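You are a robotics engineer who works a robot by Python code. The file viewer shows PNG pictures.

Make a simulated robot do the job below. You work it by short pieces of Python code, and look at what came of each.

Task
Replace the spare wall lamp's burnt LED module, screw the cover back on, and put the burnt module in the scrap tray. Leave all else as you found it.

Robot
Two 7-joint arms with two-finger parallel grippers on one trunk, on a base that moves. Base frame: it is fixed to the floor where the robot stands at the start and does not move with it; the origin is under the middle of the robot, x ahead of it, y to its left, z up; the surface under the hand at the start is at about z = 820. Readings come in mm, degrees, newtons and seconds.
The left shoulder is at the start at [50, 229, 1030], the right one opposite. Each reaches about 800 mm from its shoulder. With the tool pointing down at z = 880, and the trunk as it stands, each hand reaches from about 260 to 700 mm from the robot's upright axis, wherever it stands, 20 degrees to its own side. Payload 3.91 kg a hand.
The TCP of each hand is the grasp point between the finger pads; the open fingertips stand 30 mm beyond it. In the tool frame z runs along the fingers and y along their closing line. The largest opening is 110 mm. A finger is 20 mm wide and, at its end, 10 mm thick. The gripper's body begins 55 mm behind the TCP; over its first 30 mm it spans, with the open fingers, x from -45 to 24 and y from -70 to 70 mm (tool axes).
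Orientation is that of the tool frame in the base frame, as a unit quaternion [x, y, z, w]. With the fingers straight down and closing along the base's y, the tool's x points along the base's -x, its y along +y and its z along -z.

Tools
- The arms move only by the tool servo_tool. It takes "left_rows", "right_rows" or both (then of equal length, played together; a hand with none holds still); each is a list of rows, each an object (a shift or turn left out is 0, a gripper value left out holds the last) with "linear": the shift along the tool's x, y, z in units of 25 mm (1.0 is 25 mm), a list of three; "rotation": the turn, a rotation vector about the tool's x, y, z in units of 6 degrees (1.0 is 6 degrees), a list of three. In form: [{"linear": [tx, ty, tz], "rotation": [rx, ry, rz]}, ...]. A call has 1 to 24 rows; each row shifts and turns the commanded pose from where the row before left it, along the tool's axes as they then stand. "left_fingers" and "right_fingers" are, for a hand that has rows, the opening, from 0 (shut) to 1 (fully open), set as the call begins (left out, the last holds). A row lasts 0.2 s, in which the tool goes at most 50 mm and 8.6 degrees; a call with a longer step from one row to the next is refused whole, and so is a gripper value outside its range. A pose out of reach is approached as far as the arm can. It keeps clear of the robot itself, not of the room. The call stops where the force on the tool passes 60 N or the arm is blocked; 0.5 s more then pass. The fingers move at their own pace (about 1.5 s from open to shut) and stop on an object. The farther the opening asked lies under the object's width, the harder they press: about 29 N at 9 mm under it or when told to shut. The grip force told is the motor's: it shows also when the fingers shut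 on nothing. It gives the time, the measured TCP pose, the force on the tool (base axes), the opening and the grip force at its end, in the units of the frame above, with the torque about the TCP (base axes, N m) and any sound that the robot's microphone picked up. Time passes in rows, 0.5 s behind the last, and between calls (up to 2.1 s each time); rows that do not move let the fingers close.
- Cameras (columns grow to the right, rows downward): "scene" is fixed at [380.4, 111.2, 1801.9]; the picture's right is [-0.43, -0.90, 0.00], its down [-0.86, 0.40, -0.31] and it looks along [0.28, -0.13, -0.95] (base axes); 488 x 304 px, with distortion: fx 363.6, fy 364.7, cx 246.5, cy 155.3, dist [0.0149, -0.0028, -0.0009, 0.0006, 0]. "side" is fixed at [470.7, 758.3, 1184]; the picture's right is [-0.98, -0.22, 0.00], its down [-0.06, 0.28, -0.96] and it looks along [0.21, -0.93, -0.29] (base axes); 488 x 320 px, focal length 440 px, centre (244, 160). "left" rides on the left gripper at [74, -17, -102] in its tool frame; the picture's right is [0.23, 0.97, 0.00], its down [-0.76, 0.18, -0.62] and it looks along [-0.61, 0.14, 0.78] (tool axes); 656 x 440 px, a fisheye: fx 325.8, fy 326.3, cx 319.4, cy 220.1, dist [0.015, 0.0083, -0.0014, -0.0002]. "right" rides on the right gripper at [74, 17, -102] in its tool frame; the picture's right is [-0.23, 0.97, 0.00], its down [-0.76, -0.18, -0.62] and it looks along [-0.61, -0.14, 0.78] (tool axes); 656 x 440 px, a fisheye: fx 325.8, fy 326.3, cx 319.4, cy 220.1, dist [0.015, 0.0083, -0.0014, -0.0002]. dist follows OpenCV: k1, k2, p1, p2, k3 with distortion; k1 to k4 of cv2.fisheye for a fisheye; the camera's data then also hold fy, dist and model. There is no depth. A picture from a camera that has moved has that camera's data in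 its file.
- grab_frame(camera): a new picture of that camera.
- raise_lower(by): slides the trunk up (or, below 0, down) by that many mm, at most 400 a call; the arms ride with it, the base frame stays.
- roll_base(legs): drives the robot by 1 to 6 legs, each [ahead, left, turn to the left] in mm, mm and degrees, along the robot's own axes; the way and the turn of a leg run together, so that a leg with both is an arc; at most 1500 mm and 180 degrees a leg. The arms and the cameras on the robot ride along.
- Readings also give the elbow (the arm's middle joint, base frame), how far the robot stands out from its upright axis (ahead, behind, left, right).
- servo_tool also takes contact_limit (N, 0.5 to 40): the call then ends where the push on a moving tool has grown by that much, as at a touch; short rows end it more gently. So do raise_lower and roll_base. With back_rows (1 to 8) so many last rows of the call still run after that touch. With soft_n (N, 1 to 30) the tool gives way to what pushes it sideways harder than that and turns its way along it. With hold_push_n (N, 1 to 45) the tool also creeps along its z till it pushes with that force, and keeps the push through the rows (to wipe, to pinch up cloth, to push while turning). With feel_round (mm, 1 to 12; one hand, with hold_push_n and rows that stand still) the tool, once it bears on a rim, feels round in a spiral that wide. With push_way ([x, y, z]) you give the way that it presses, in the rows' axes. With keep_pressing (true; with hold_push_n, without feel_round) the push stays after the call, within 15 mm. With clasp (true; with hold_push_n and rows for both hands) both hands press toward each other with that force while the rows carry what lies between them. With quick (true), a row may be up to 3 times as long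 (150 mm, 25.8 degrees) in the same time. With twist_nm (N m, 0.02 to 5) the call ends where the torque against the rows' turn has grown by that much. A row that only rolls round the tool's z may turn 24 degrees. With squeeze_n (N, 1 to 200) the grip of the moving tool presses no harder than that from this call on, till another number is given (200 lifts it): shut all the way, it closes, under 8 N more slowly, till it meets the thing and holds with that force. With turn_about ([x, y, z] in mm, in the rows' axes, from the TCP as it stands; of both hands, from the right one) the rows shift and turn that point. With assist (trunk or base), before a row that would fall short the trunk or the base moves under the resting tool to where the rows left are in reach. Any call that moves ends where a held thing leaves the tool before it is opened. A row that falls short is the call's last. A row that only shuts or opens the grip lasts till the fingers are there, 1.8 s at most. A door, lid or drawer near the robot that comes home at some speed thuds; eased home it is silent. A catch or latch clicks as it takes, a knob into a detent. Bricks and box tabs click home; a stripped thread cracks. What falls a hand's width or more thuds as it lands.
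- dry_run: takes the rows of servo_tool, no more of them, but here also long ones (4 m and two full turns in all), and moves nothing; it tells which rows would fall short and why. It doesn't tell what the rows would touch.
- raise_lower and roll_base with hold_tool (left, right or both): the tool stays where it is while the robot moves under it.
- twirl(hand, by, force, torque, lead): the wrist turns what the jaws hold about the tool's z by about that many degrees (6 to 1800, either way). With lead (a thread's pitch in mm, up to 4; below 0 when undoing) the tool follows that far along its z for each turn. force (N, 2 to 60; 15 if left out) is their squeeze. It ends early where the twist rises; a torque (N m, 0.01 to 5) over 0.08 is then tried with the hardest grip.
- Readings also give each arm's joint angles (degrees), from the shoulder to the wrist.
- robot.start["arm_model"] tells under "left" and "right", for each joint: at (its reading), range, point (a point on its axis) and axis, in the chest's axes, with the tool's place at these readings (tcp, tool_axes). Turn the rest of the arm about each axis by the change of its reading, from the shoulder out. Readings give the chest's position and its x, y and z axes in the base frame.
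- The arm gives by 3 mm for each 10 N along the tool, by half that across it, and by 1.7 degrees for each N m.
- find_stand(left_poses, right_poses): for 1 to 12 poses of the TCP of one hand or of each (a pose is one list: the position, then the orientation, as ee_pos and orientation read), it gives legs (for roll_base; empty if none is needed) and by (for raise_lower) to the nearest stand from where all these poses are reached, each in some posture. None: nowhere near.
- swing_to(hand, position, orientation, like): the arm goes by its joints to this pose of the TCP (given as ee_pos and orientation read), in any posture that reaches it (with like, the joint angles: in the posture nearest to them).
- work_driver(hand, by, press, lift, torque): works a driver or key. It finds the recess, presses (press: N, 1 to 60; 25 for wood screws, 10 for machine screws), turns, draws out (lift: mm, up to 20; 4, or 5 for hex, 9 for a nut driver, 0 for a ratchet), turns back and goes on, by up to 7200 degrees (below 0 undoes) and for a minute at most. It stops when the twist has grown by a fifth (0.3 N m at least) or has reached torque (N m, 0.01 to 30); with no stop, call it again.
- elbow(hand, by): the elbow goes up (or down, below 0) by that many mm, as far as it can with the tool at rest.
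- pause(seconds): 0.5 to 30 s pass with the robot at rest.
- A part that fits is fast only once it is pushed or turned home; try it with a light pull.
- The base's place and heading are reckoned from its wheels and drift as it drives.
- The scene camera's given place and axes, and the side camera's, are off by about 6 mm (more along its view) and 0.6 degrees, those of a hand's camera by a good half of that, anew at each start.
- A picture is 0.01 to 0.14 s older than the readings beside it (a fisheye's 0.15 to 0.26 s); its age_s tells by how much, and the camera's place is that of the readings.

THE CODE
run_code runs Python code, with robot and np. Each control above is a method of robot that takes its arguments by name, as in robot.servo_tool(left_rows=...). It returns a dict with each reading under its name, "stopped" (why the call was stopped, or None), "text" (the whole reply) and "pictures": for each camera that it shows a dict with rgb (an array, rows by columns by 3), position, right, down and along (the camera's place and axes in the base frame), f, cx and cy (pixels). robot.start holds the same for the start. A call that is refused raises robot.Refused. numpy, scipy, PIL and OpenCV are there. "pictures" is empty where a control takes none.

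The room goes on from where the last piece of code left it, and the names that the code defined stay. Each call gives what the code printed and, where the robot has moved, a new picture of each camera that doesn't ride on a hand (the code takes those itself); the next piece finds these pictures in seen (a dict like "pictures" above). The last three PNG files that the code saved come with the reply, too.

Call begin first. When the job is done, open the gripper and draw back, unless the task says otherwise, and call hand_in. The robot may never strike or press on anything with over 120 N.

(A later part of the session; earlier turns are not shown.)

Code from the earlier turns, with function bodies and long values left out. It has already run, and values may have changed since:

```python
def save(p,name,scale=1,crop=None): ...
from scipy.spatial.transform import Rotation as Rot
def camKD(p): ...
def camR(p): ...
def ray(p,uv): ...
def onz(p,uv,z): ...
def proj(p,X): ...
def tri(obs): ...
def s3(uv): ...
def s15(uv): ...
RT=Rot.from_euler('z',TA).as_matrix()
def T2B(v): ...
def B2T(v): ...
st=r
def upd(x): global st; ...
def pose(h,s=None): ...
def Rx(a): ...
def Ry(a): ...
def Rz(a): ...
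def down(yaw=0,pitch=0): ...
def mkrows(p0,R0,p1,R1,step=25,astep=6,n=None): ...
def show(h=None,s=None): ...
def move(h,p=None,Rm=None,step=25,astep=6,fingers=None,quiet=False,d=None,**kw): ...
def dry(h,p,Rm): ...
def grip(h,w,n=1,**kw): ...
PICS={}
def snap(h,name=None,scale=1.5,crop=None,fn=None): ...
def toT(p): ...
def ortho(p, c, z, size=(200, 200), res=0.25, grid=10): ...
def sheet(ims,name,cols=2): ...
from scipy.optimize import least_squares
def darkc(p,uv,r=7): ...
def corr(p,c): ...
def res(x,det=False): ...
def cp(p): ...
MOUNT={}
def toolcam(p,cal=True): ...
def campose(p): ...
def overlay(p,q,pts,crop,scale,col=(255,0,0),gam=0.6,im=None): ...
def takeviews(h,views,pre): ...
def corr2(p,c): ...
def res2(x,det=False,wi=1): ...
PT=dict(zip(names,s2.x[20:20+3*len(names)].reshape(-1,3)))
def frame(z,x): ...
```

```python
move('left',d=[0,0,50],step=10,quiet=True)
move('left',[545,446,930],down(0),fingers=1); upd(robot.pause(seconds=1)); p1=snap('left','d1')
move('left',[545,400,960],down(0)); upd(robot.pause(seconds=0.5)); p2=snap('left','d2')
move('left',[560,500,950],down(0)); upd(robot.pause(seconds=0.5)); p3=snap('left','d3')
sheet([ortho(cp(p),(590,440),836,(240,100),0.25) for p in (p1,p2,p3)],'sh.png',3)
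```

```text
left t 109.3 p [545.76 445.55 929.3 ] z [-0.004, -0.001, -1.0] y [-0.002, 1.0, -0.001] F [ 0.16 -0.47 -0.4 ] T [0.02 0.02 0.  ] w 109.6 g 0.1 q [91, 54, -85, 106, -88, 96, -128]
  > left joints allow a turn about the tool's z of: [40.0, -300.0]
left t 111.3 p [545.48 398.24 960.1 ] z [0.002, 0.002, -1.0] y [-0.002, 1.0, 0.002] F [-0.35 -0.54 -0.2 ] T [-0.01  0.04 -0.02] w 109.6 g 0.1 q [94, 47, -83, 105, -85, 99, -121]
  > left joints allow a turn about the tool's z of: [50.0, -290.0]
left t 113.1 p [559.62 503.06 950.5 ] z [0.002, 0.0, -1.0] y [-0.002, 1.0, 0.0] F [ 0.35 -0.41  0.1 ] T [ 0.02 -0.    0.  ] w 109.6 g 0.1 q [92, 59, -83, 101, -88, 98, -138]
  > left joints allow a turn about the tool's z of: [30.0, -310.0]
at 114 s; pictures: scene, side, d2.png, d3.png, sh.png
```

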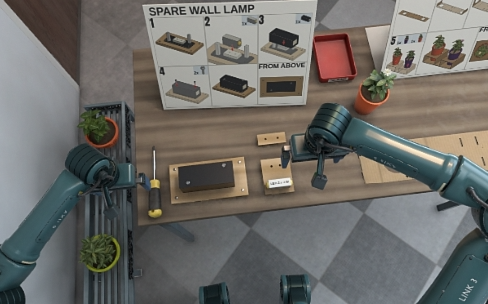

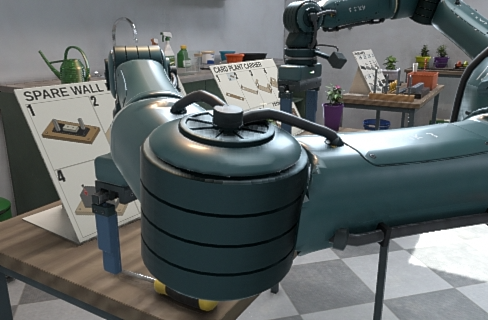

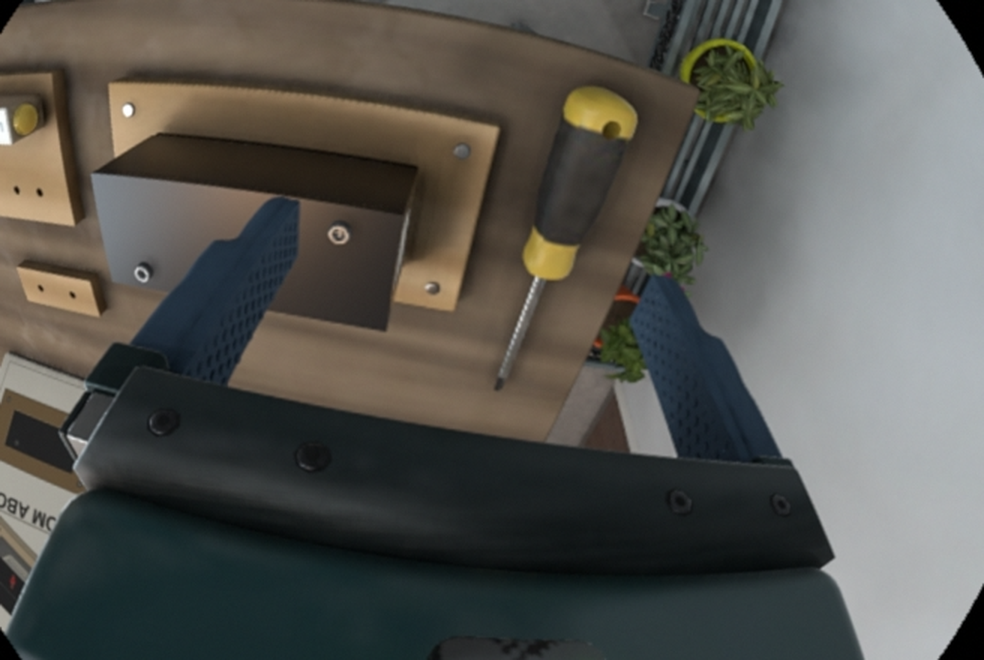

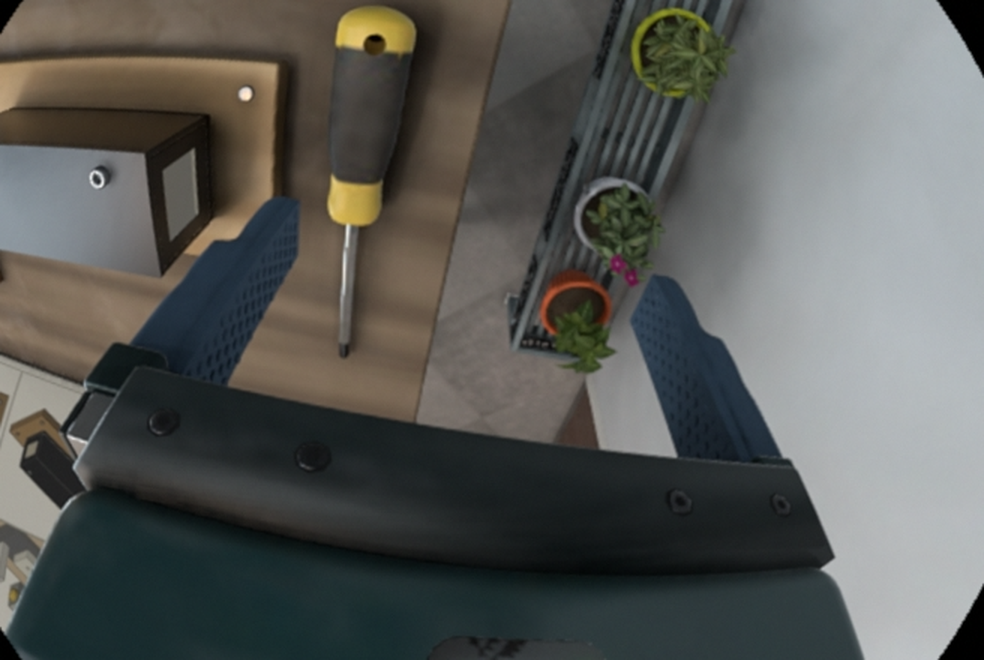

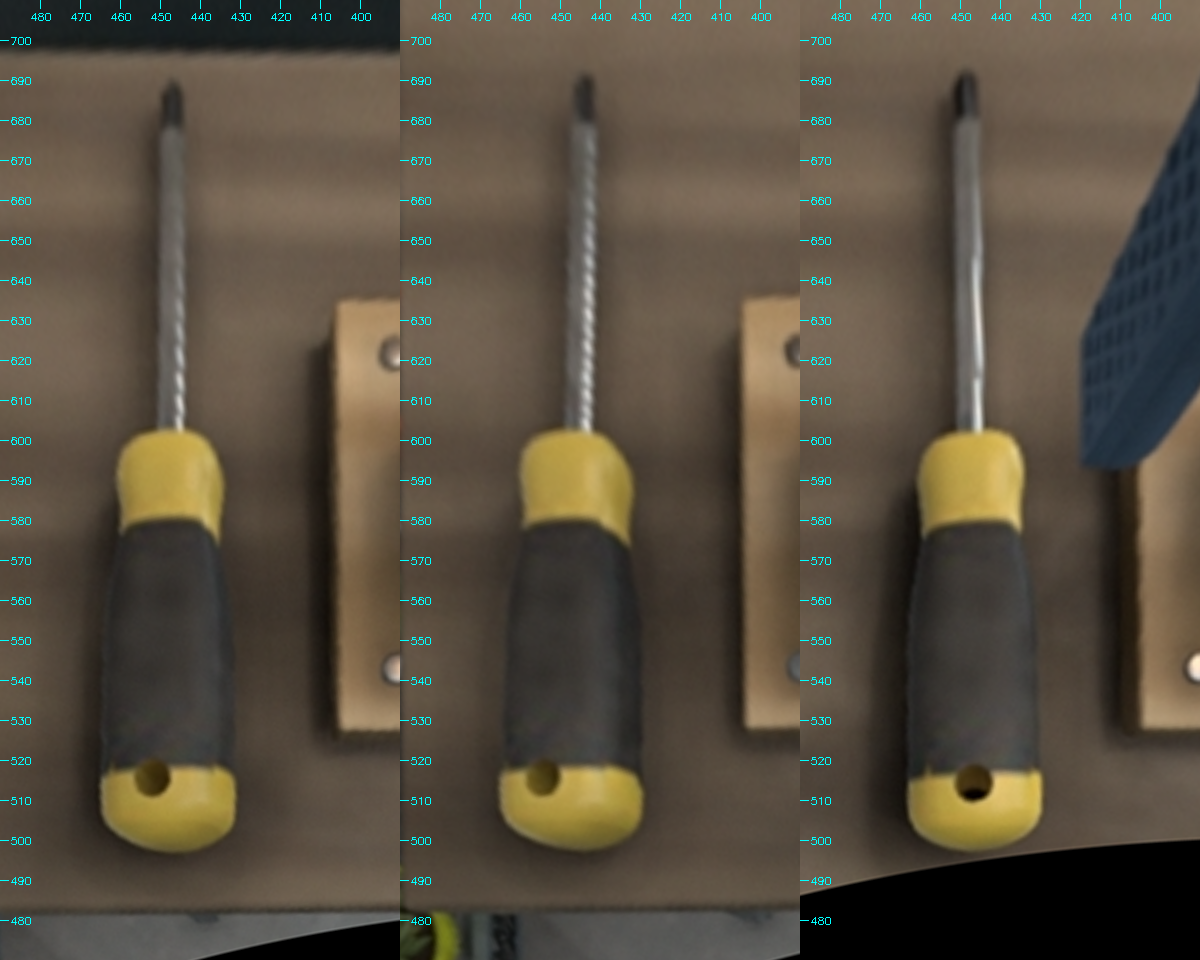

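```python
move('left',[500,447,1000],down(0),quiet=True)
move('left',[480,447,1000],down(90),quiet=True,astep=8)
move('left',[460,447,1000],down(180),astep=8)
dax=np.array([200,0.6,-10.5]); dax/=np.linalg.norm(dax)
Rh=frame(dax,[0,0,1])
dry('left',[440,447,900],Rh)
print(B2T(st['left_elbow']))
```

```text
left t 120.6 p [ 459.47  448.04 1002.3 ] z [-0.003, -0.007, -1.0] y [-0.006, -1.0, 0.007] F [ 0.16  0.16 -0.4 ] T [-0.    0.01  0.02] w 109.6 g 0.0 q [108, 63, -88, 122, -74, 100, 60]
  > left joints allow a turn about the tool's z of: [230.0, -110.0]
left hand would fall short: row 5, 6, 7, 8, 9, 10, 11, 12 (row 5: joint 4 at its end (1 is at the shoulder); short by 9.0 mm and 7.0 degrees; the last pose is in reach with the trunk moved by 50.0 mm; with assist the robot looks for a place from which the rows are in reach)
[ 297.46  693.34 1133.1 ]
at 121 s; pictures: scene, side
```

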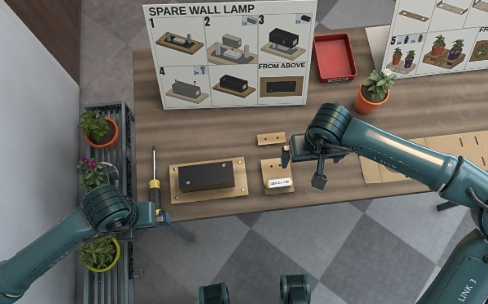

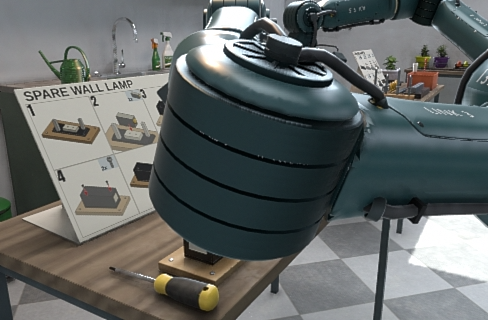

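```python
upd(robot.raise_lower(by=130,hold_tool='left')); show()
dry('left',[440,447,900],Rh)
print(B2T(st['left_elbow']))
```

```text
left t 123.0 p [ 459.44  447.5  1001.6 ] z [-0.003, -0.007, -1.0] y [-0.006, -1.0, 0.007] F [-0.32  0.32  0.3 ] T [0.   0.02 0.  ] w 109.6 g 0.1 q [94, 65, -99, 126, -92, 84, 61]
right t 123.0 p [ 559.09   49.72 1150.2 ] z [-0.002, -0.002, -1.0] y [0.004, 1.0, -0.002] F [-0.54  0.03 -0.2 ] T [-0.04 -0.   -0.02] w 109.9 g 0.0 q [129, 32, -119, 96, -59, 82, -126]
left hand would fall short: row 5, 6, 7, 8, 9, 10, 11, 12 (row 5: joint 4 at its end (1 is at the shoulder); short by 7.0 mm and 6.0 degrees; another posture of the arm reaches the last pose; with assist the robot looks for a place from which the rows are in reach)
[ 298.5   699.38 1218.8 ]
at 123 s; pictures: scene, side
```

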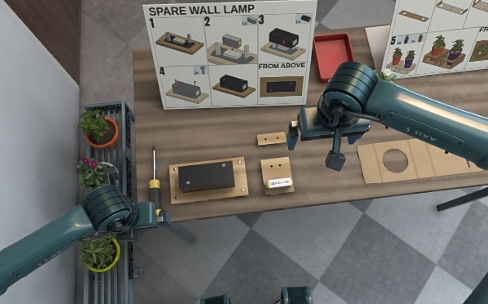

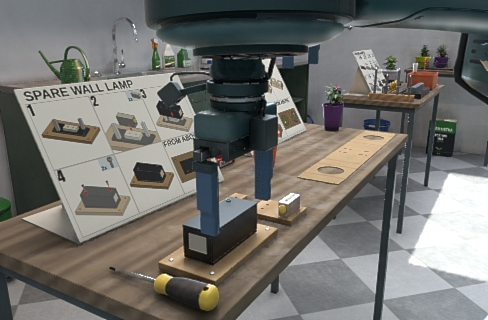

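```python
def pathrows(h,wps,step=25,astep=6):
    p0,R0=pose(h); rows=[]
    for p,Rm in wps:
        rows+=mkrows(p0,R0,p,Rm,step,astep); p0,R0=np.array(p,float),Rm
    return rows
def drypath(h,wps,n=4):
    p0,R0=pose(h); rows=[]
    for p,Rm in wps:
        rows+=mkrows(p0,R0,p,Rm,n=n); p0,R0=np.array(p,float),Rm
    print(robot.dry_run(**{h+'_rows':rows})['text'])
wps=[([560,460,970],Ry(-45)@down(180)),([540,460,950],Rh),([440,450,920],Rh),([440,447,841],Rh),([536,447,836],Rh)]
drypath('left',wps)
```

```text
left hand would fall short: row 5, 6, 7, 8, 9, 10, 11, 12, 13, 14, 15, 16, 17, 18, 19, 20 (row 5: joint 5 at its end (1 is at the shoulder); short by 4.0 mm and 5.0 degrees; another posture of the arm reaches the last pose; with assist the robot looks for a place from which the rows are in reach)
at 123 s; pictures: scene, side
```

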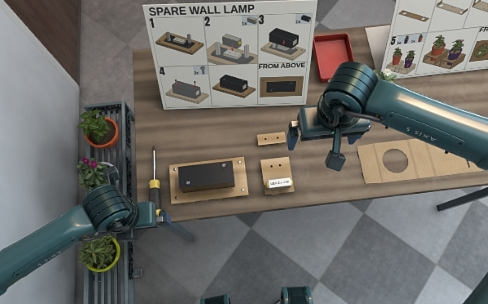

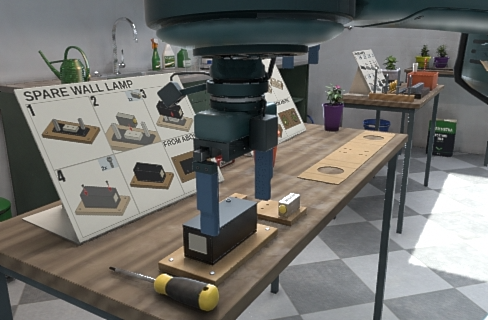

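```python
AM=robot.start['arm_model']
def fk(h,q,chest=None):
    m=AM[h]; Rm=np.eye(3); t=np.zeros(3); pts=[]
    for i in range(7):
        a=np.array(m['axis'][i]); a=a/np.linalg.norm(a); p=np.array(m['point'][i]); pts.append(Rm@p+t)
        Ri=Rot.from_rotvec(a*np.radians(q[i]-m['at'][i])).as_matrix(); t=Rm@(p-Ri@p)+t; Rm=Rm@Ri
    P=Rm@np.array(m['tcp'])+t; Q=Rm@np.array(m['tool_axes']).T
    c=B2T(st['chest position']) if chest is None else np.array(chest,float); C=RT.T@np.array(st['chest axes']).T
    return C@P+c,C@Q,[C@x+c for x in pts]
print(fk('left',st['left_joint angles'])[:2],pose('left'))
def ik(h,p,Rm,q0,chest=None,w=0.02):
    rg=np.array(AM[h]['range']); q0=np.clip(q0,rg[:,0]+1,rg[:,1]-1)
    def f(q):
        P,Q,_=fk(h,q,chest); return np.r_[P-p,np.degrees(Rot.from_matrix(Q.T@Rm).as_rotvec())*3,w*(q-q0)]
    s=least_squares(f,q0,bounds=(rg[:,0]+.5,rg[:,1]-.5),max_nfev=60); return s.x,np.linalg.norm(s.fun[:6])
rng=np.random.default_rng(0)
def postures(h,p,Rm,n=25,chest=None):
    rg=np.array(AM[h]['range']); out=[]
    for i in range(n):
        q,e=ik(h,p,Rm,rng.uniform(rg[:,0],rg[:,1]),chest,w=0.003)
        if e<2: out.append((min((q-rg[:,0]).min(),(rg[:,1]-q).min()),q))
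    for m,q in sorted(out,key=lambda a:-a[0])[:10]: print(round(m),np.round(q),'elbow',np.round(fk(h,q,chest)[2][3]))
postures('left',[536,447,836],Rh); print()
postures('left',[536,447,836],frame(dax,[0,0,-1])); print()
postures('left',[536,447,836],Rh,chest=[100,200,1087])
```

```text
(array([ 459.16,  447.85, 1001.1 ]), array([[ 1.  , -0.01, -0.  ],
       [-0.01, -1.  , -0.01],
       [-0.  ,  0.01, -1.  ]])) (array([ 459.44,  447.5 , 1001.6 ]), array([[ 1.  , -0.01, -0.  ],
       [-0.01, -1.  , -0.01],
       [-0.  ,  0.01, -1.  ]]))
43 [-13.  34. -30. 101. -88. -36. -64.] elbow [107. 594. 953.]
43 [ -1.  45. -50. 101. -78. -50. -62.] elbow [155. 635. 981.]
43 [ -2.  44. -48. 101. 101.  49. 118.] elbow [152. 633. 979.]
43 [ 24.  52. -84. 101. -67. -68. -55.] elbow [ 233.  660. 1024.]
33 [  47.   50. -114.  101.  123.   81.  132.] elbow [ 298.  653. 1059.]
29 [-21.   8.  -4. 101.  44.   9. 143.] elbow [ 56. 472. 919.]
21 [ -21.   -2.    5.  101.  -40.    9. -141.] elbow [ 55. 418. 916.]
4 [ -17.  -19.   21.  101.  -83.   25. -111.] elbow [ 80. 332. 925.]
1 [-21.   1.   2. 101. 163.  -7.  18.] elbow [ 54. 434. 916.]
1 [169. 143. 146. 101.  95.  39. 116.] elbow [117. 605. 959.]

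43 [ -8.  39. -38. 101.  97.  42. -63.] elbow [127. 615. 965.]
43 [  2.  46. -55. 101. -76. -53. 119.] elbow [167. 642. 988.]
43 [ 10.  49. -65. 101. -73. -59. 121.] elbow [ 192.  652. 1002.]
43 [ 21.  52. -80. 101. -68. -66. 124.] elbow [ 224.  660. 1019.]
43 [ 25.  52. -86. 101. 114.  68. -55.] elbow [ 237.  661. 1026.]
39 [ -20.   16.  -11.  101. -110.  -16.  123.] elbow [ 63. 510. 925.]
38 [  41.   51. -106.  101.  -60.  -77.  130.] elbow [ 281.  657. 1050.]
35 [  45.   50. -112.  101.  122.   80.  -48.] elbow [ 292.  655. 1056.]
22 [-21.  -1.   4. 101. -28.   8.  28.] elbow [ 55. 427. 916.]
19 [  57.   45. -128.  101.  129.   87.  -43.] elbow [ 331.  639. 1077.]

18 [ -22.   19.   -7.  126.  -36.  -22. -130.] elbow [ 59. 528. 807.]
18 [ 20.  63. -68. 126. -53. -64. -74.] elbow [210. 697. 942.]
18 [ 26.  64. -75. 126. -53. -67. -72.] elbow [221. 699. 951.]
18 [-20.  29. -13. 126. 133.  29.  67.] elbow [ 75. 574. 822.]
18 [-20.  29. -13. 126. 133.  29.  68.] elbow [ 75. 575. 823.]
18 [ 38.  65. -89. 126. -51. -71. -68.] elbow [243. 701. 969.]
18 [  0.  56. -44. 126. 125.  54.  97.] elbow [164. 678. 902.]
18 [  56.   63. -109.  126.  -49.  -77.  -63.] elbow [274. 698. 994.]
18 [ 24.  64. -72. 126. 127.  66. 107.] elbow [217. 698. 948.]
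18 [  60.   63. -114.  126.  -48.  -79.  -62.] elbow [ 283.  696. 1001.]
at 123 s; pictures: none, as the robot has not moved
```

```python
qt,e=ik('left',np.array([440,450,940.]),Rh,np.array([24,52,-84,110,-67,-68,-55.])); print(qt,e)
q0=np.array(st['left_joint angles'])
for s in np.linspace(0,1,9):
    P,Q,pts=fk('left',q0+(qt-q0)*s); print(np.round(P),np.round(Q[:,2],2),'elb',np.round(pts[3]),'wr',np.round(pts[5]))
```

```text
[ 18.53  68.5  -86.87 132.43 -68.19 -78.62 -66.35] 0.0046181674238857905
[ 459.  448. 1001.] [-0.   -0.01 -1.  ] elb [ 297.  701. 1221.] wr [ 459.  449. 1191.]
[448. 383. 970.] [-0.01 -0.35 -0.94] elb [ 294.  702. 1197.] wr [ 449.  449. 1148.]
[440. 329. 960.] [ 0.03 -0.63 -0.77] elb [ 288.  703. 1174.] wr [ 434.  449. 1107.]
[440. 292. 965.] [ 0.14 -0.82 -0.55] elb [ 278.  704. 1152.] wr [ 413.  449. 1070.]
[449. 280. 975.] [ 0.33 -0.89 -0.32] elb [ 264.  705. 1134.] wr [ 387.  449. 1036.]
[463. 293. 980.] [ 0.55 -0.82 -0.14] elb [ 248.  707. 1117.] wr [ 357.  449. 1007.]
[472. 330. 975.] [ 0.78 -0.63 -0.04] elb [ 230.  708. 1104.] wr [324. 449. 983.]
[467. 385. 960.] [ 0.94 -0.34 -0.02] elb [ 211.  709. 1094.] wr [288. 449. 964.]
[440. 450. 940.] [ 1.    0.   -0.05] elb [ 190.  710. 1088.] wr [250. 449. 950.]
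at 123 s; pictures: none, as the robot has not moved
```

```python
def swing(h,p,Rm,like=None):
    kw={} if like is None else {'like':[float(x) for x in like]}
    upd(robot.swing_to(hand=h,position=[float(x) for x in T2B(p)],orientation=[float(x) for x in Rot.from_matrix(RT@Rm).as_quat()],**kw)); show(h)
swing('left',[440,450,940],Rh,qt)
drypath('left',[([440,447,841],Rh),([536,447,836],Rh),([536,447,950],Rh),([600,447,1050],Ry(-45)@down(180)),([566,347,1080],down(180))])
p=snap('left','h1')
```

```text
left t 127.0 p [439.8  450.45 941.  ] z [0.999, 0.0, -0.054] y [0.0, -1.0, 0.0] F [-0.73 -0.35 -0.7 ] T [-0.02  0.    0.01] w 109.6 g 0.1 q [18, 69, -86, 132, -68, -78, -66]
every row is in reach
at 127 s; pictures: scene, side, h1.png
```

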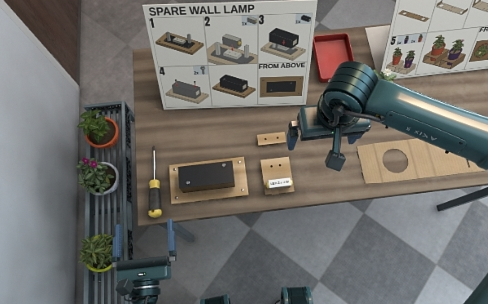

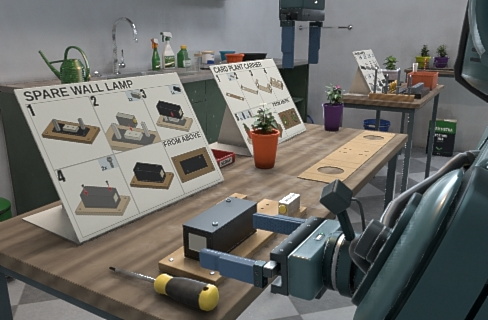

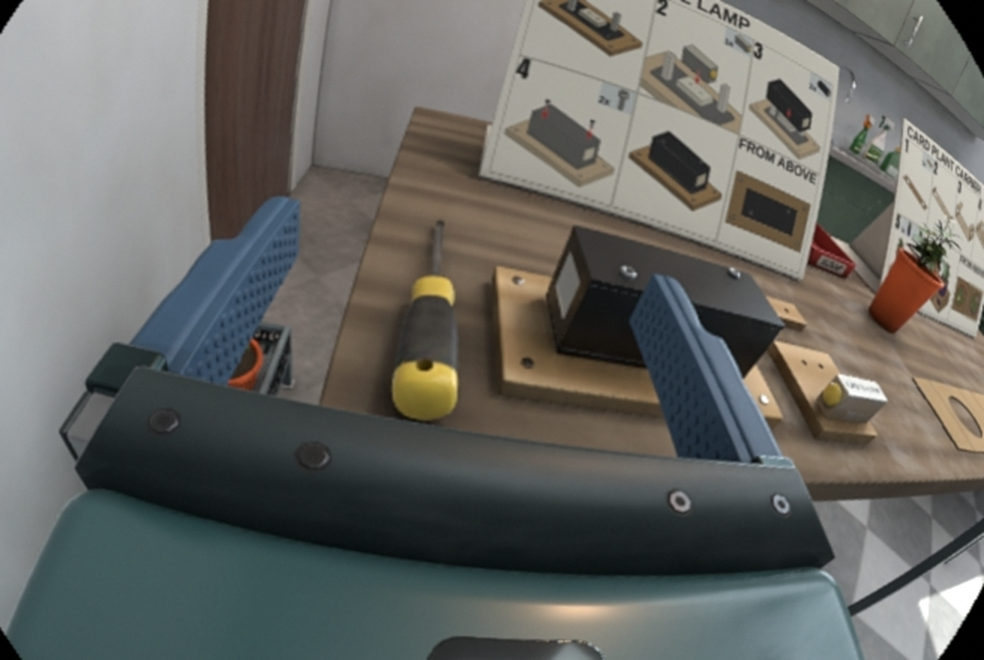

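```python
move('left',[450,447.3,841],Rh,step=12,fingers=48/110); upd(robot.pause(seconds=0.5))
p=snap('left','h2',4,(220,40,420,260))
print(campose(p)[0])
# tip triangulation
def opx(u,v,c,size,res,z): return np.array([c[0]+size[0]/2-v*res,c[1]+size[1]/2-u*res,z])
tipobs=[(cp(PICS[k]),proj(cp(PICS[k]),opx(u,v,(590,440),(240,100),0.25,836))) for k,u,v in (('d1',173,79),('d2',185,71),('d3',166,69))]
print(tri(tipobs+[(cp(PICS['h1']),s15((440,220)))]))
hobs=[(cp(PICS[k]),proj(cp(PICS[k]),opx(u,v,(590,440),(240,100),0.25,836))) for k,u,v in (('d1',152,778),('d2',143,778),('d3',174,782))]
print(tri(hobs+[(cp(PICS['h1']),s15((425,365)))]))
```

```text
left t 129.2 p [449.19 446.62 838.8 ] z [0.999, 0.001, -0.053] y [0.001, -1.0, -0.001] F [ 0.82 -0.25  0.6 ] T [-0.02  0.02  0.  ] w 47.9 g 0.1 q [15, 57, -87, 110, -74, -77, -56]
  > left joints allow a turn about the tool's z of: [120.0, -230.0]
[449.33 446.8  839.86]
(array([712.04, 450.54, 816.05]), [2.227784987239958, 1.1818305197478918, 5.429636256656459, 8.726427208504948])
(array([513.33, 451.73, 845.9 ]), [0.8270448304784745, 0.7408189946601148, 3.3841360108568166, 4.825966819231554])
at 130 s; pictures: scene, side, h2.png
```

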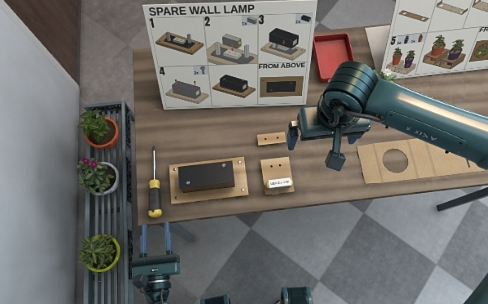

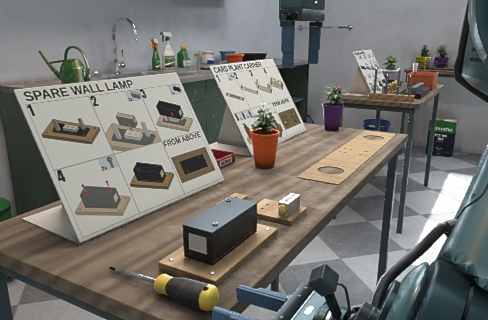

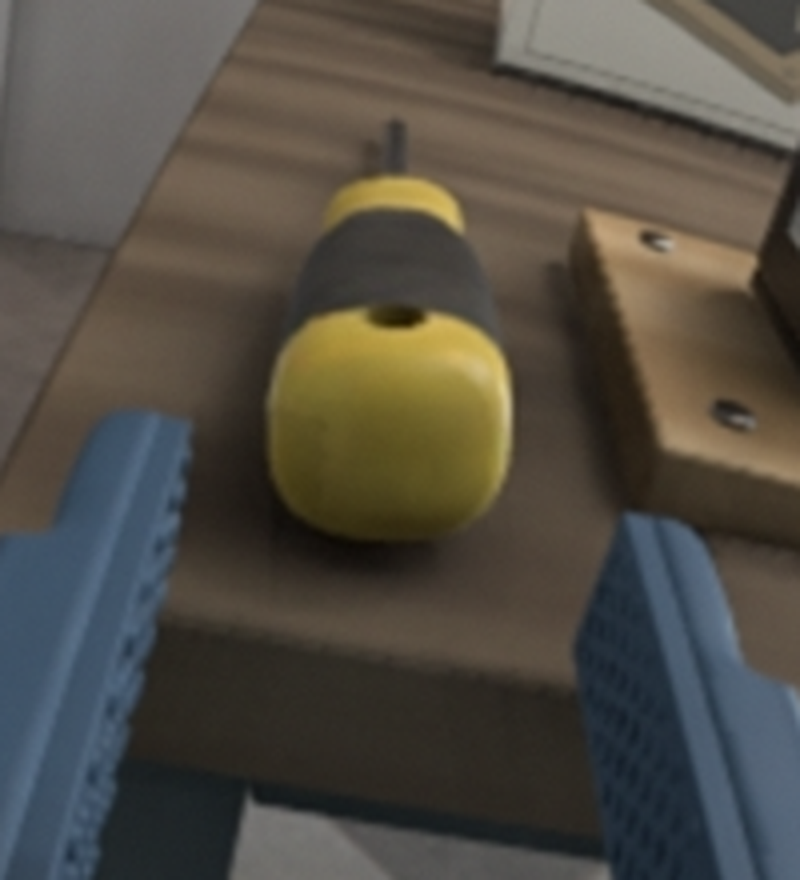

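```python
for k in ('h1','h2'):
    p=PICS[k]; print(k,p['age_s'],campose(p)[0],p['tool'][0])
    print({n:np.round(proj(cp(p),PT[n]),1).tolist() for n in ('wNL','wFL','sA','sB','wNR','h1')})
print('h1 seen',s15((527,362)),s15((518,280)),s15((628,271)),s15((734,272)),s15((763,399)))
print('h2 seen',np.array([733,414])/4+[220,40]-.4,np.array([657,240])/4+[220,40]-.4)
p=PICS['h2']
print(tri(tipobs+[(cp(p),np.array([396,119])/4+[220,40]-.4)]))
print(tri(hobs+[(cp(p),np.array([396,315])/4+[220,40]-.4)]))
print(tri(tipobs),tri(hobs))
```

```text
h1 0.23 [441.09 451.12 940.22] [439.8  450.45 941.  ]
{'wNL': [362.6, 239.3], 'wFL': [355.6, 184.4], 'sA': [428.8, 179.0], 'sB': [498.3, 179.7], 'wNR': [517.9, 264.6], 'h1': [545.0, 240.3]}
h2 0.238 [449.33 446.8  839.86] [449.06 446.68 839.1 ]
{'wNL': [403.9, 141.6], 'wFL': [384.9, 97.6], 'sA': [481.0, 69.7], 'sB': [548.2, 96.9], 'wNR': [577.0, 197.5], 'h1': [592.1, 184.7]}
h1 seen [351.17 241.17] [345.17 186.5 ] [418.5 180.5] [489.17 181.17] [508.5  265.83]
h2 seen [402.85 143.1 ] [383.85  99.6 ]
(array([703.56, 447.15, 824.55]), [0.6083223731142626, 0.19733118314474504, 0.6281548514257964, 0.21435985028858984])
(array([512.5 , 449.65, 850.34]), [0.7664941446560755, 0.23513176673316324, 0.5467206469071032, 0.19615775017286116])
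(array([702.81, 447.04, 825.31]), [0.684280165908378, 0.2928385569104736, 0.41682797251449916]) (array([512.34, 449.61, 851.36]), [0.7236344452943422, 0.416691756729476, 0.32638521088693007])
at 130 s; pictures: none, as the robot has not moved
```

```python
dax=np.array([191,-0.2,-11.7]); dax/=np.linalg.norm(dax); Rh=frame(dax,[0,0,1])
move('left',[480,447.2,839],Rh,step=10)
move('left',[515,447.2,836.6],Rh,step=5,contact_limit=4)
upd(robot.pause(seconds=0.5)); p=snap('left','h3',2.5,(170,40,470,300)); print(campose(p)[0])
```

```text
left t 131.0 p [479.17 447.42 841.5 ] z [0.998, 0.004, -0.055] y [0.004, -1.0, -0.001] F [0.51 0.7  0.3 ] T [-0.01  0.01  0.  ] w 47.9 g 0.0 q [17, 56, -85, 108, -72, -73, -56]
  > left joints allow a turn about the tool's z of: [120.0, -230.0]
left t 132.9 p [516.77 449.08 834.6 ] z [0.998, -0.006, -0.062] y [-0.006, -1.0, -0.001] F [0.19 0.7  0.2 ] T [-0.02  0.03 -0.02] w 47.9 g 0.1 q [20, 54, -83, 104, -69, -68, -55]
  > left joints allow a turn about the tool's z of: [120.0, -230.0]
[515.91 448.54 834.93]
at 133 s; pictures: scene, side, h3.png
```

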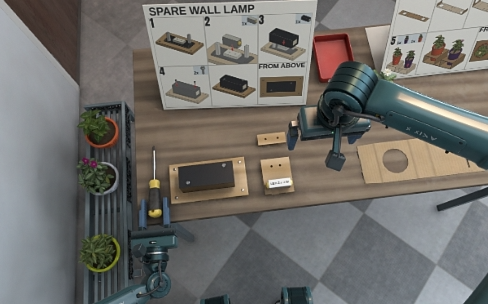

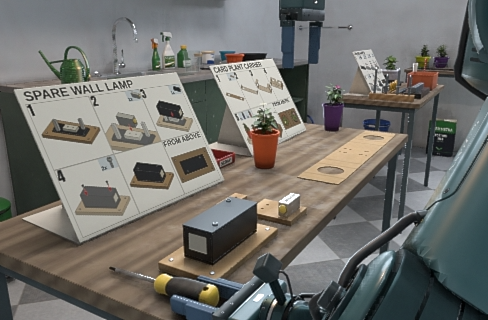

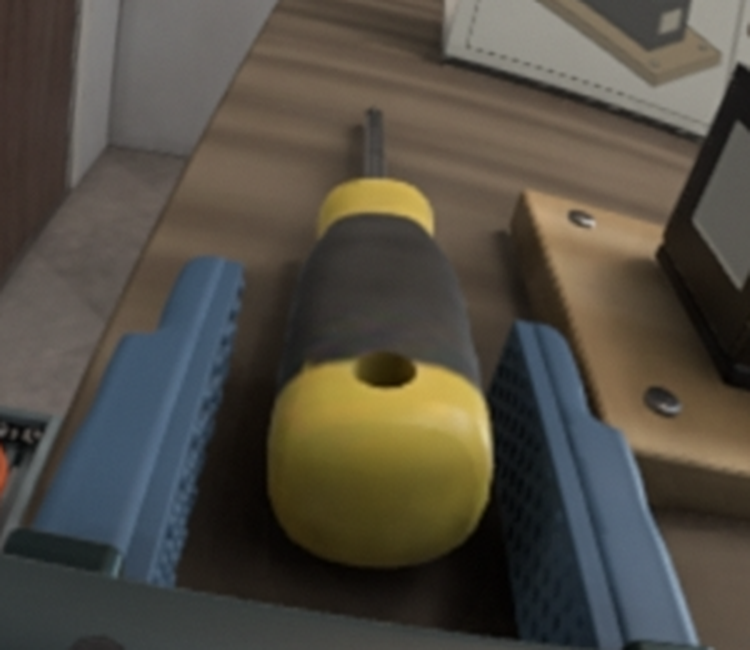

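```python
EST={}
def est_reset(h):
    p,Rm=pose(h); EST[h]=[p,Rm,0.8**2,0.22**2]
def fuse(h,p,Rm,vp,vr):
    e=EST[h]; k=e[2]/(e[2]+vp); e[0]=e[0]+k*(p-e[0]); e[2]*=1-k
    k=e[3]/(e[3]+vr); e[1]=e[1]@Rot.from_rotvec(k*Rot.from_matrix(e[1].T@Rm).as_rotvec()).as_matrix(); e[3]*=1-k
def fusecam(h):
    p=snap(h); a,b=campose(p); fuse(h,a,b,0.55**2,0.18**2); return p
def move(h,p=None,Rm=None,step=25,astep=6,fingers=None,quiet=False,d=None,**kw):
    p0,R0=EST[h][:2]
    if d is not None: p=p0+np.array(d,float)
    if p is None: p=p0
    if Rm is None: Rm=R0
    p=np.array(p,float)
    rows=mkrows(p0,R0,p,Rm,step,astep); short=False
    while rows:
        a={h+'_rows':rows[:24]}; rows=rows[24:]
        if fingers is not None: a[h+'_fingers']=fingers
        upd(robot.servo_tool(**a,**kw))
        short|='out of reach' in st['text']
        if st['stopped']: break
    pm,Rr=pose(h)
    if st['stopped'] or short or np.linalg.norm(pm-p)>4 or 'hold_push_n' in kw or 'soft_n' in kw: est_reset(h)
    else:
        e=EST[h]; e[2]+=0.1**2+(0.003*np.linalg.norm(p-p0))**2; e[3]+=0.03**2+(0.001*np.linalg.norm(p-p0))**2; e[0]=p; e[1]=Rm
        fuse(h,pm,Rr,0.8**2,0.22**2)
    if not quiet or st['stopped'] or short: show(h); print('   est',EST[h][0])
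    return st
def look(h,name=None,scale=1.5,crop=None,wait=0.5):
    if wait: upd(robot.pause(seconds=wait))
    p=snap(h,name,scale,crop); a,b=campose(p)
    if np.linalg.norm(a-EST[h][0])>4: est_reset(h)
    if getattr(look,'last',{}).get(h) is None or np.linalg.norm(look.last[h]-a)>0.3:
        fuse(h,a,b,0.55**2,0.18**2); look.last=dict(getattr(look,'last',{}),**{h:a})
    p['est']=(EST[h][0].copy(),EST[h][1].copy()); return p
def ep(p):
    # calibrated camera at the filtered tool pose
    P,Q=p['est']; m,Rm=MOUNT[p['hand']]; q=dict(p); q['position']=P+Q@m; q['right'],q['down'],q['along']=(Q@Rm).T; return cp(q)
for h in('left','right'): est_reset(h); look(h,wait=0)
move('left',[525,447.2,835.8],Rh,step=5,contact_limit=4); look('left')
move('left',[534,447.2,835.3],Rh,step=3,contact_limit=4); p=look('left','h3',2.5,(170,40,470,300)); print(EST['left'])
```

```text
left t 134.2 p [525.72 446.89 836.7 ] z [0.998, 0.002, -0.063] y [0.001, -1.0, -0.003] F [-0.22 -0.6  -0.5 ] T [-0.01  0.02  0.  ] w 47.9 g 0.2 q [21, 52, -82, 103, -68, -68, -56]
  > left joints allow a turn about the tool's z of: [120.0, -230.0]
   est [525.18 447.12 836.03]
left t 135.7 p [533.69 447.01 834.5 ] z [0.998, 0.003, -0.063] y [0.003, -1.0, -0.001] F [-0.57 -0.51  0.  ] T [ 0.01  0.   -0.01] w 47.9 g 0.2 q [22, 52, -82, 101, -67, -66, -56]
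  > left joints allow a turn about the tool's z of: [120.0, -230.0]
   est [533.95 447.17 835.18]
[array([533.92, 447.27, 834.98]), array([[ 0.06,  0.  ,  1.  ],
       [-0.  , -1.  ,  0.  ],
       [ 1.  , -0.  , -0.06]]), np.float64(0.07413998927757119), np.float64(0.006988193520716164)]
at 136 s; pictures: scene, side, h3.png
```

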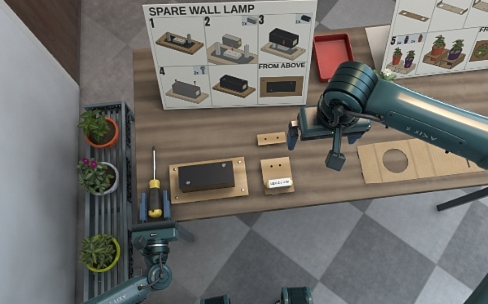

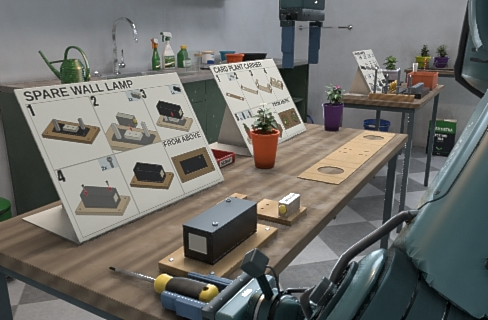

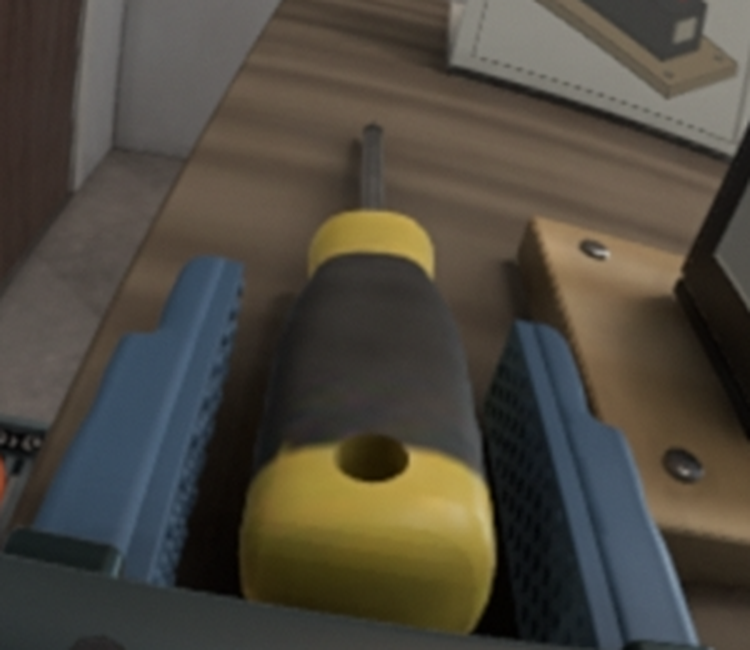

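```python
grip('left',0,n=6,squeeze_n=200)
pa=look('left','h4')
move('left',d=[0,0,15],step=4)
pb=look('left','h5')
move('left',d=[0,0,70],step=10)
pc=look('left','h6',wait=2)
ax=[[0,0,z] for z in (170,150,130,110,90,70)]
sheet([overlay(p,toolcam(p),ax,(240,60,400,300),3) for p in (pa,pb,pc)],'sh.png',3)
```

```text
left t 138.0 p [533.43 446.82 834.7 ] z [0.998, 0.001, -0.063] y [0.002, -1.0, 0.009] F [ 0.38 -0.51 -0.5 ] T [-0.    0.01  0.02] w 33.2 g 28.9 q [22, 52, -82, 102, -67, -66, -55]
  > left_mean force: [0.27, 0.02, 0.06]
  > right_mean force: [-0.17, -0.02, 0.18]
  > left joints allow a turn about the tool's z of: [120.0, -230.0]
left t 139.8 p [535.87 446.79 850.6 ] z [0.998, 0.003, -0.065] y [0.003, -1.0, 0.008] F [ 0.22  0.28 -0.5 ] T [-0.01 -0.01 -0.01] w 33.2 g 29.2 q [22, 54, -81, 105, -66, -66, -57]
  > left joints allow a turn about the tool's z of: [120.0, -230.0]
   est [534.33 447.19 849.96]
left t 142.2 p [534.57 445.93 921.2 ] z [0.998, 0.002, -0.063] y [0.003, -1.0, 0.007] F [ 0.06 -0.19  0.  ] T [-0.04  0.08  0.01] w 33.2 g 28.8 q [26, 61, -79, 119, -58, -67, -66]
  > left joints allow a turn about the tool's z of: [110.0, -360.0]
   est [534.58 446.89 920.  ]
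at 144 s; pictures: scene, side, h5.png, h6.png, sh.png
```

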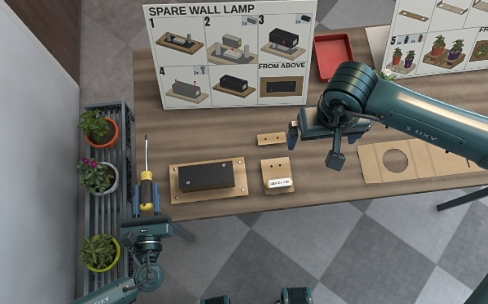

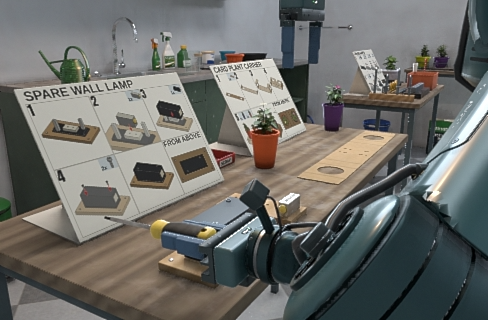

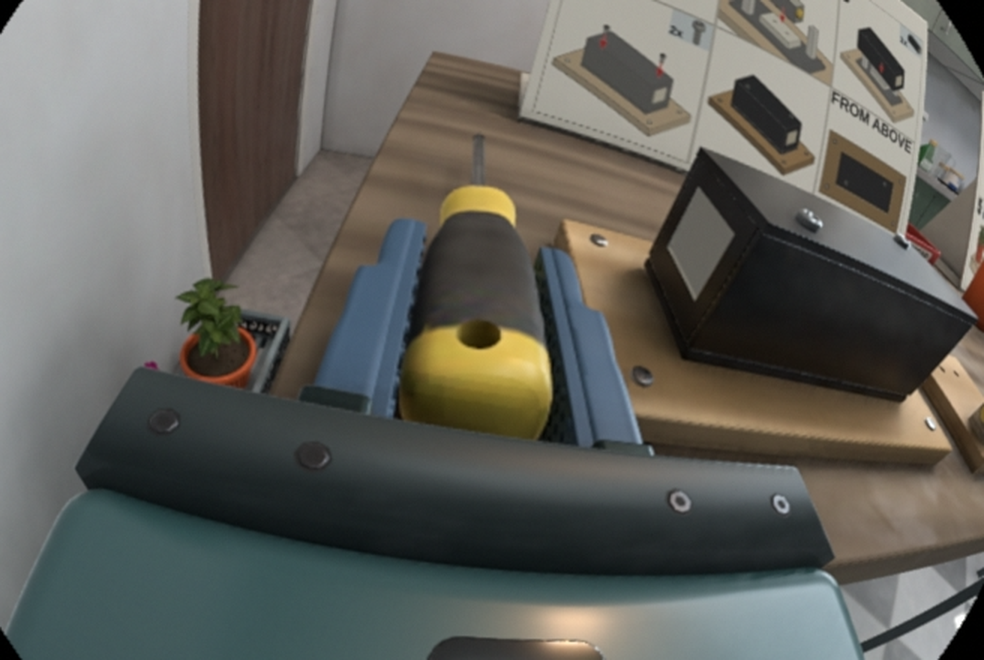

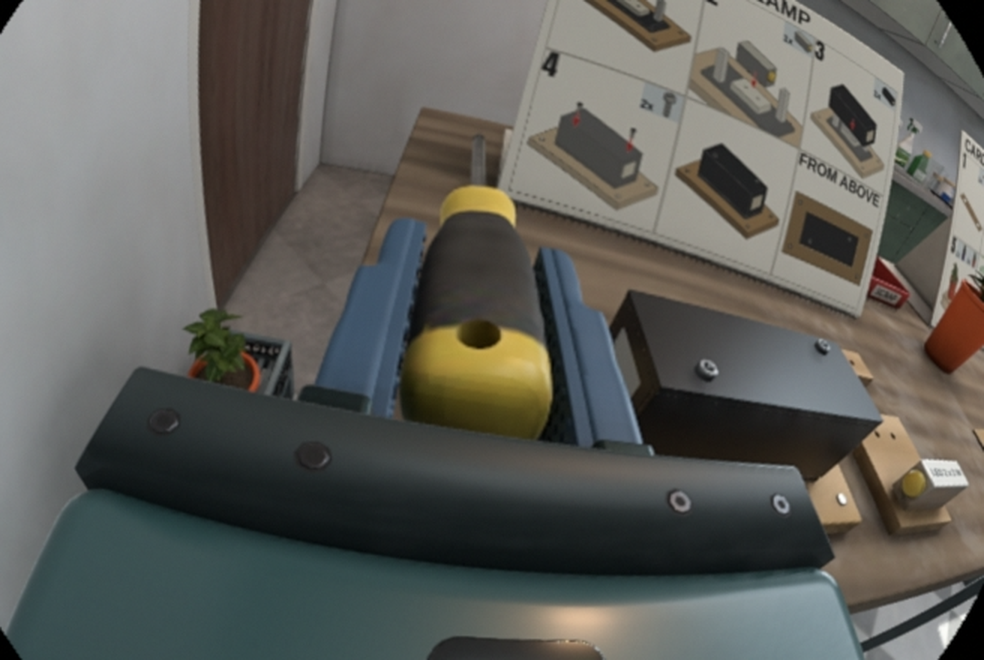

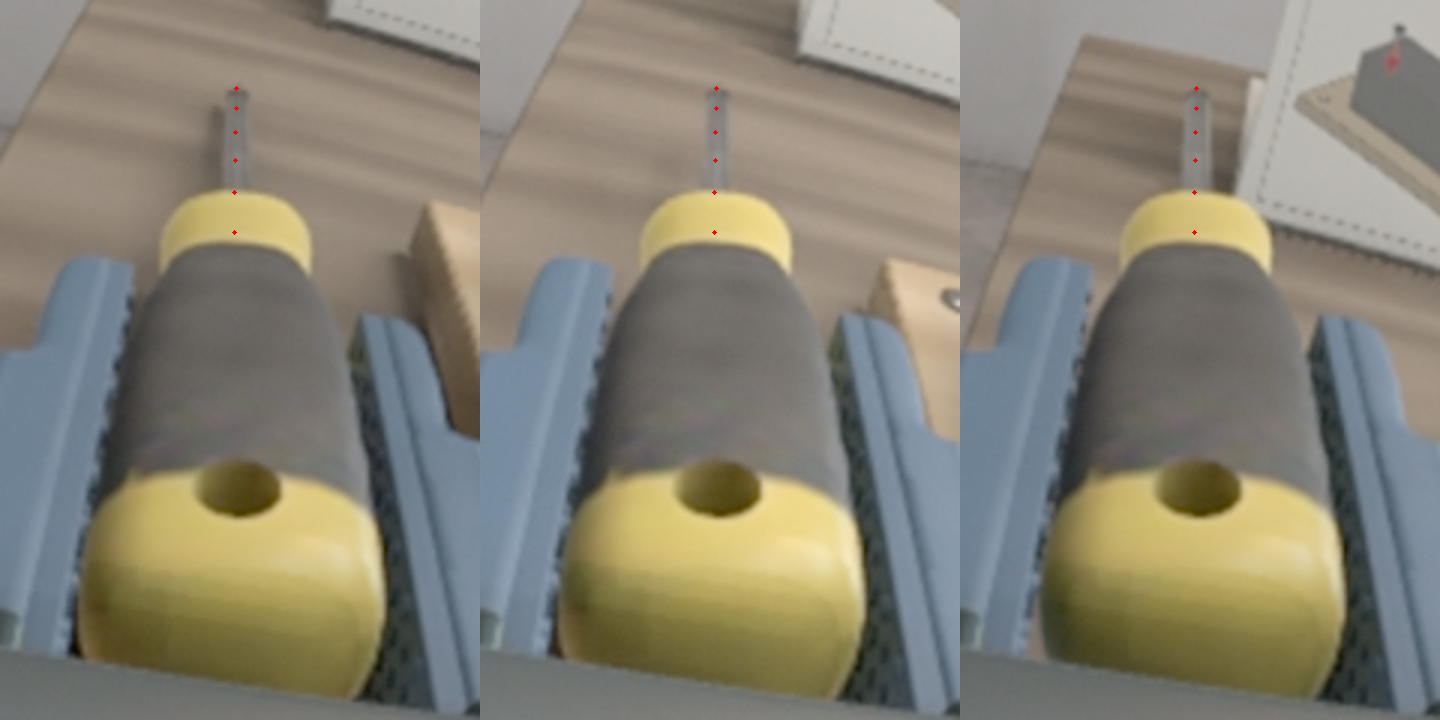

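```python
move('left',[540,447,990],Rh,step=20,quiet=True)
move('left',[570,447,1070],Ry(-45)@down(180),step=20,astep=5)
move('left',[566,400,1110],down(180),step=20,astep=5)
p=look('left','h7')
sheet([overlay(p,toolcam(p),ax,(240,60,400,300),3)],'sh.png',1)
```

```text
left t 147.5 p [ 569.54  445.34 1070.  ] z [0.706, -0.002, -0.708] y [-0.001, -1.0, 0.001] F [-0.38 -0.13 -1.4 ] T [ 0.03  0.02 -0.03] w 33.2 g 28.9 q [62, 65, -61, 131, 44, -79, -117]
  > left joints allow a turn about the tool's z of: [60.0, -360.0]
   est [ 569.9   446.64 1070.  ]
left t 149.8 p [ 566.13  399.84 1110.3 ] z [0.006, 0.003, -1.0] y [-0.006, -1.0, -0.003] F [ 0.44  0.57 -0.2 ] T [-0.03  0.02 -0.01] w 33.2 g 29.1 q [89, 43, -73, 99, 91, -106, -124]
  > left joints allow a turn about the tool's z of: [40.0, -290.0]
   est [ 566.03  399.96 1110.07]
at 150 s; pictures: scene, side, h7.png, sh.png
```

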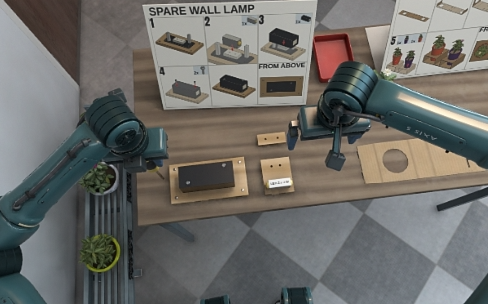

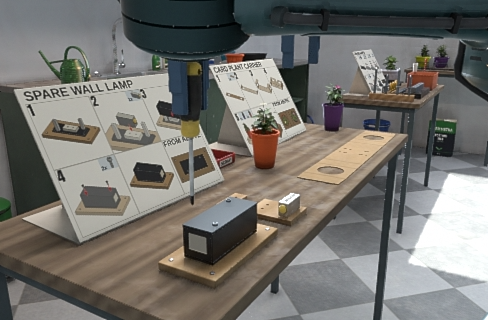

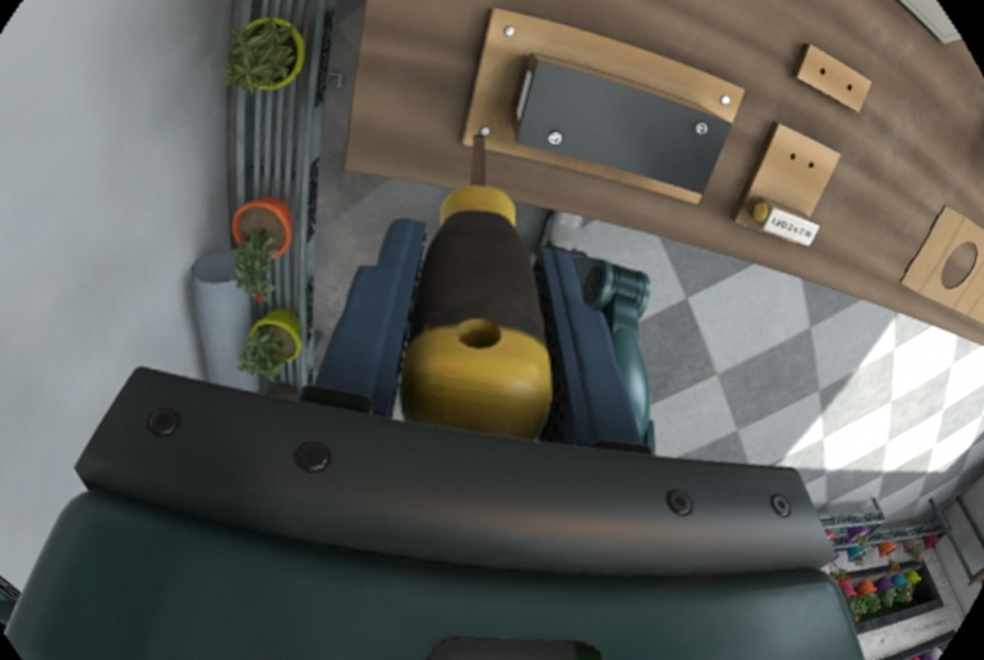

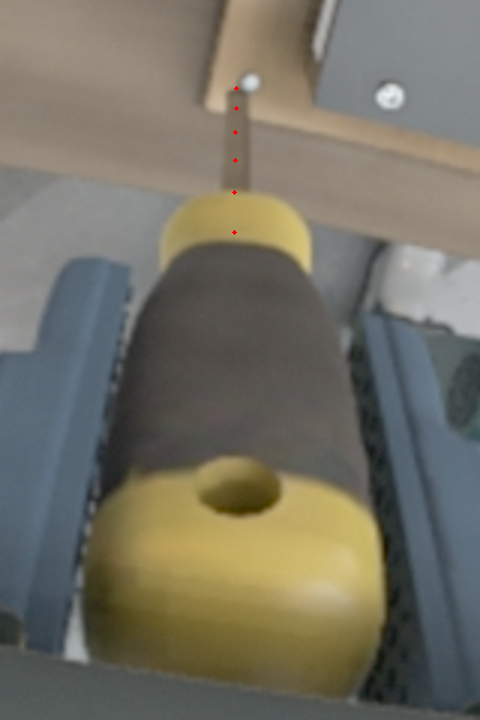

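```python
est_reset('right')
TIP=np.array([0,0,169.5])
def camat(h,p,Rm):
    q=dict(PICS[h[0]+'0']); m,Rc=MOUNT[h]; q['position']=np.array(p,float)+Rm@m; q['right'],q['down'],q['along']=(Rm@Rc).T; return cp(q)
def viewpose(h,target,yaw,pitch,tz=45,tx=-10):
    Rm=down(yaw,pitch); return np.array(target,float)-Rm@np.array([tx,0,tz]),Rm
pv,Rv=viewpose('right',PT['sA']+[0,0,5],25,-30,tz=70,tx=-35); print(pv,proj(camat('right',pv,Rv),PT['sA']),camat('right',pv,Rv)['position'])
move('left',[PT['sA'][0],PT['sA'][1],1076],down(180),step=10)
drypath('right',[([450,150,1000],down(10,-15)),(pv,Rv)])
```

```text
[506.65 319.82 942.92] [330.86 183.18] [398.67 289.19 990.11]
left t 152.0 p [ 566.48  347.16 1075.8 ] z [-0.002, 0.002, -1.0] y [-0.004, -1.0, -0.002] F [-0.28  0.22 -0.3 ] T [0.   0.03 0.  ] w 33.2 g 28.9 q [88, 36, -78, 98, 90, -100, -119]
  > left joints allow a turn about the tool's z of: [50.0, -290.0]
   est [ 565.96  347.37 1075.96]
every row is in reach
at 152 s; pictures: scene, side
```

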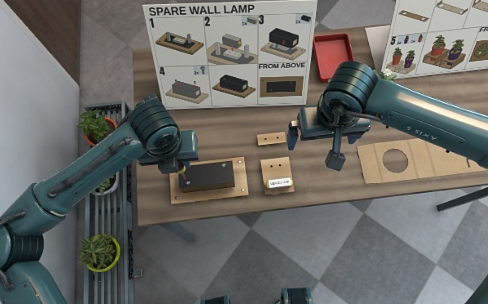

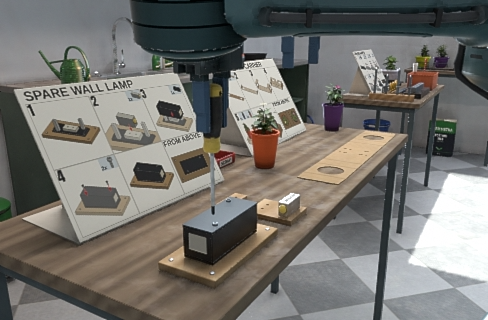

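```python
pv,Rv=viewpose('right',PT['sA']+[0,0,5],25,-55,tz=70,tx=-15); print(pv,proj(camat('right',pv,Rv),PT['sA']),camat('right',pv,Rv)['position'])
drypath('right',[([480,100,1000],down(10,-25)),(pv+[-30,-30,20],Rv),(pv,Rv)])
```

```text
[506.08 319.55 927.66] [323.2  153.62] [389.43 284.89 923.6 ]
every row is in reach
at 152 s; pictures: scene, side
```

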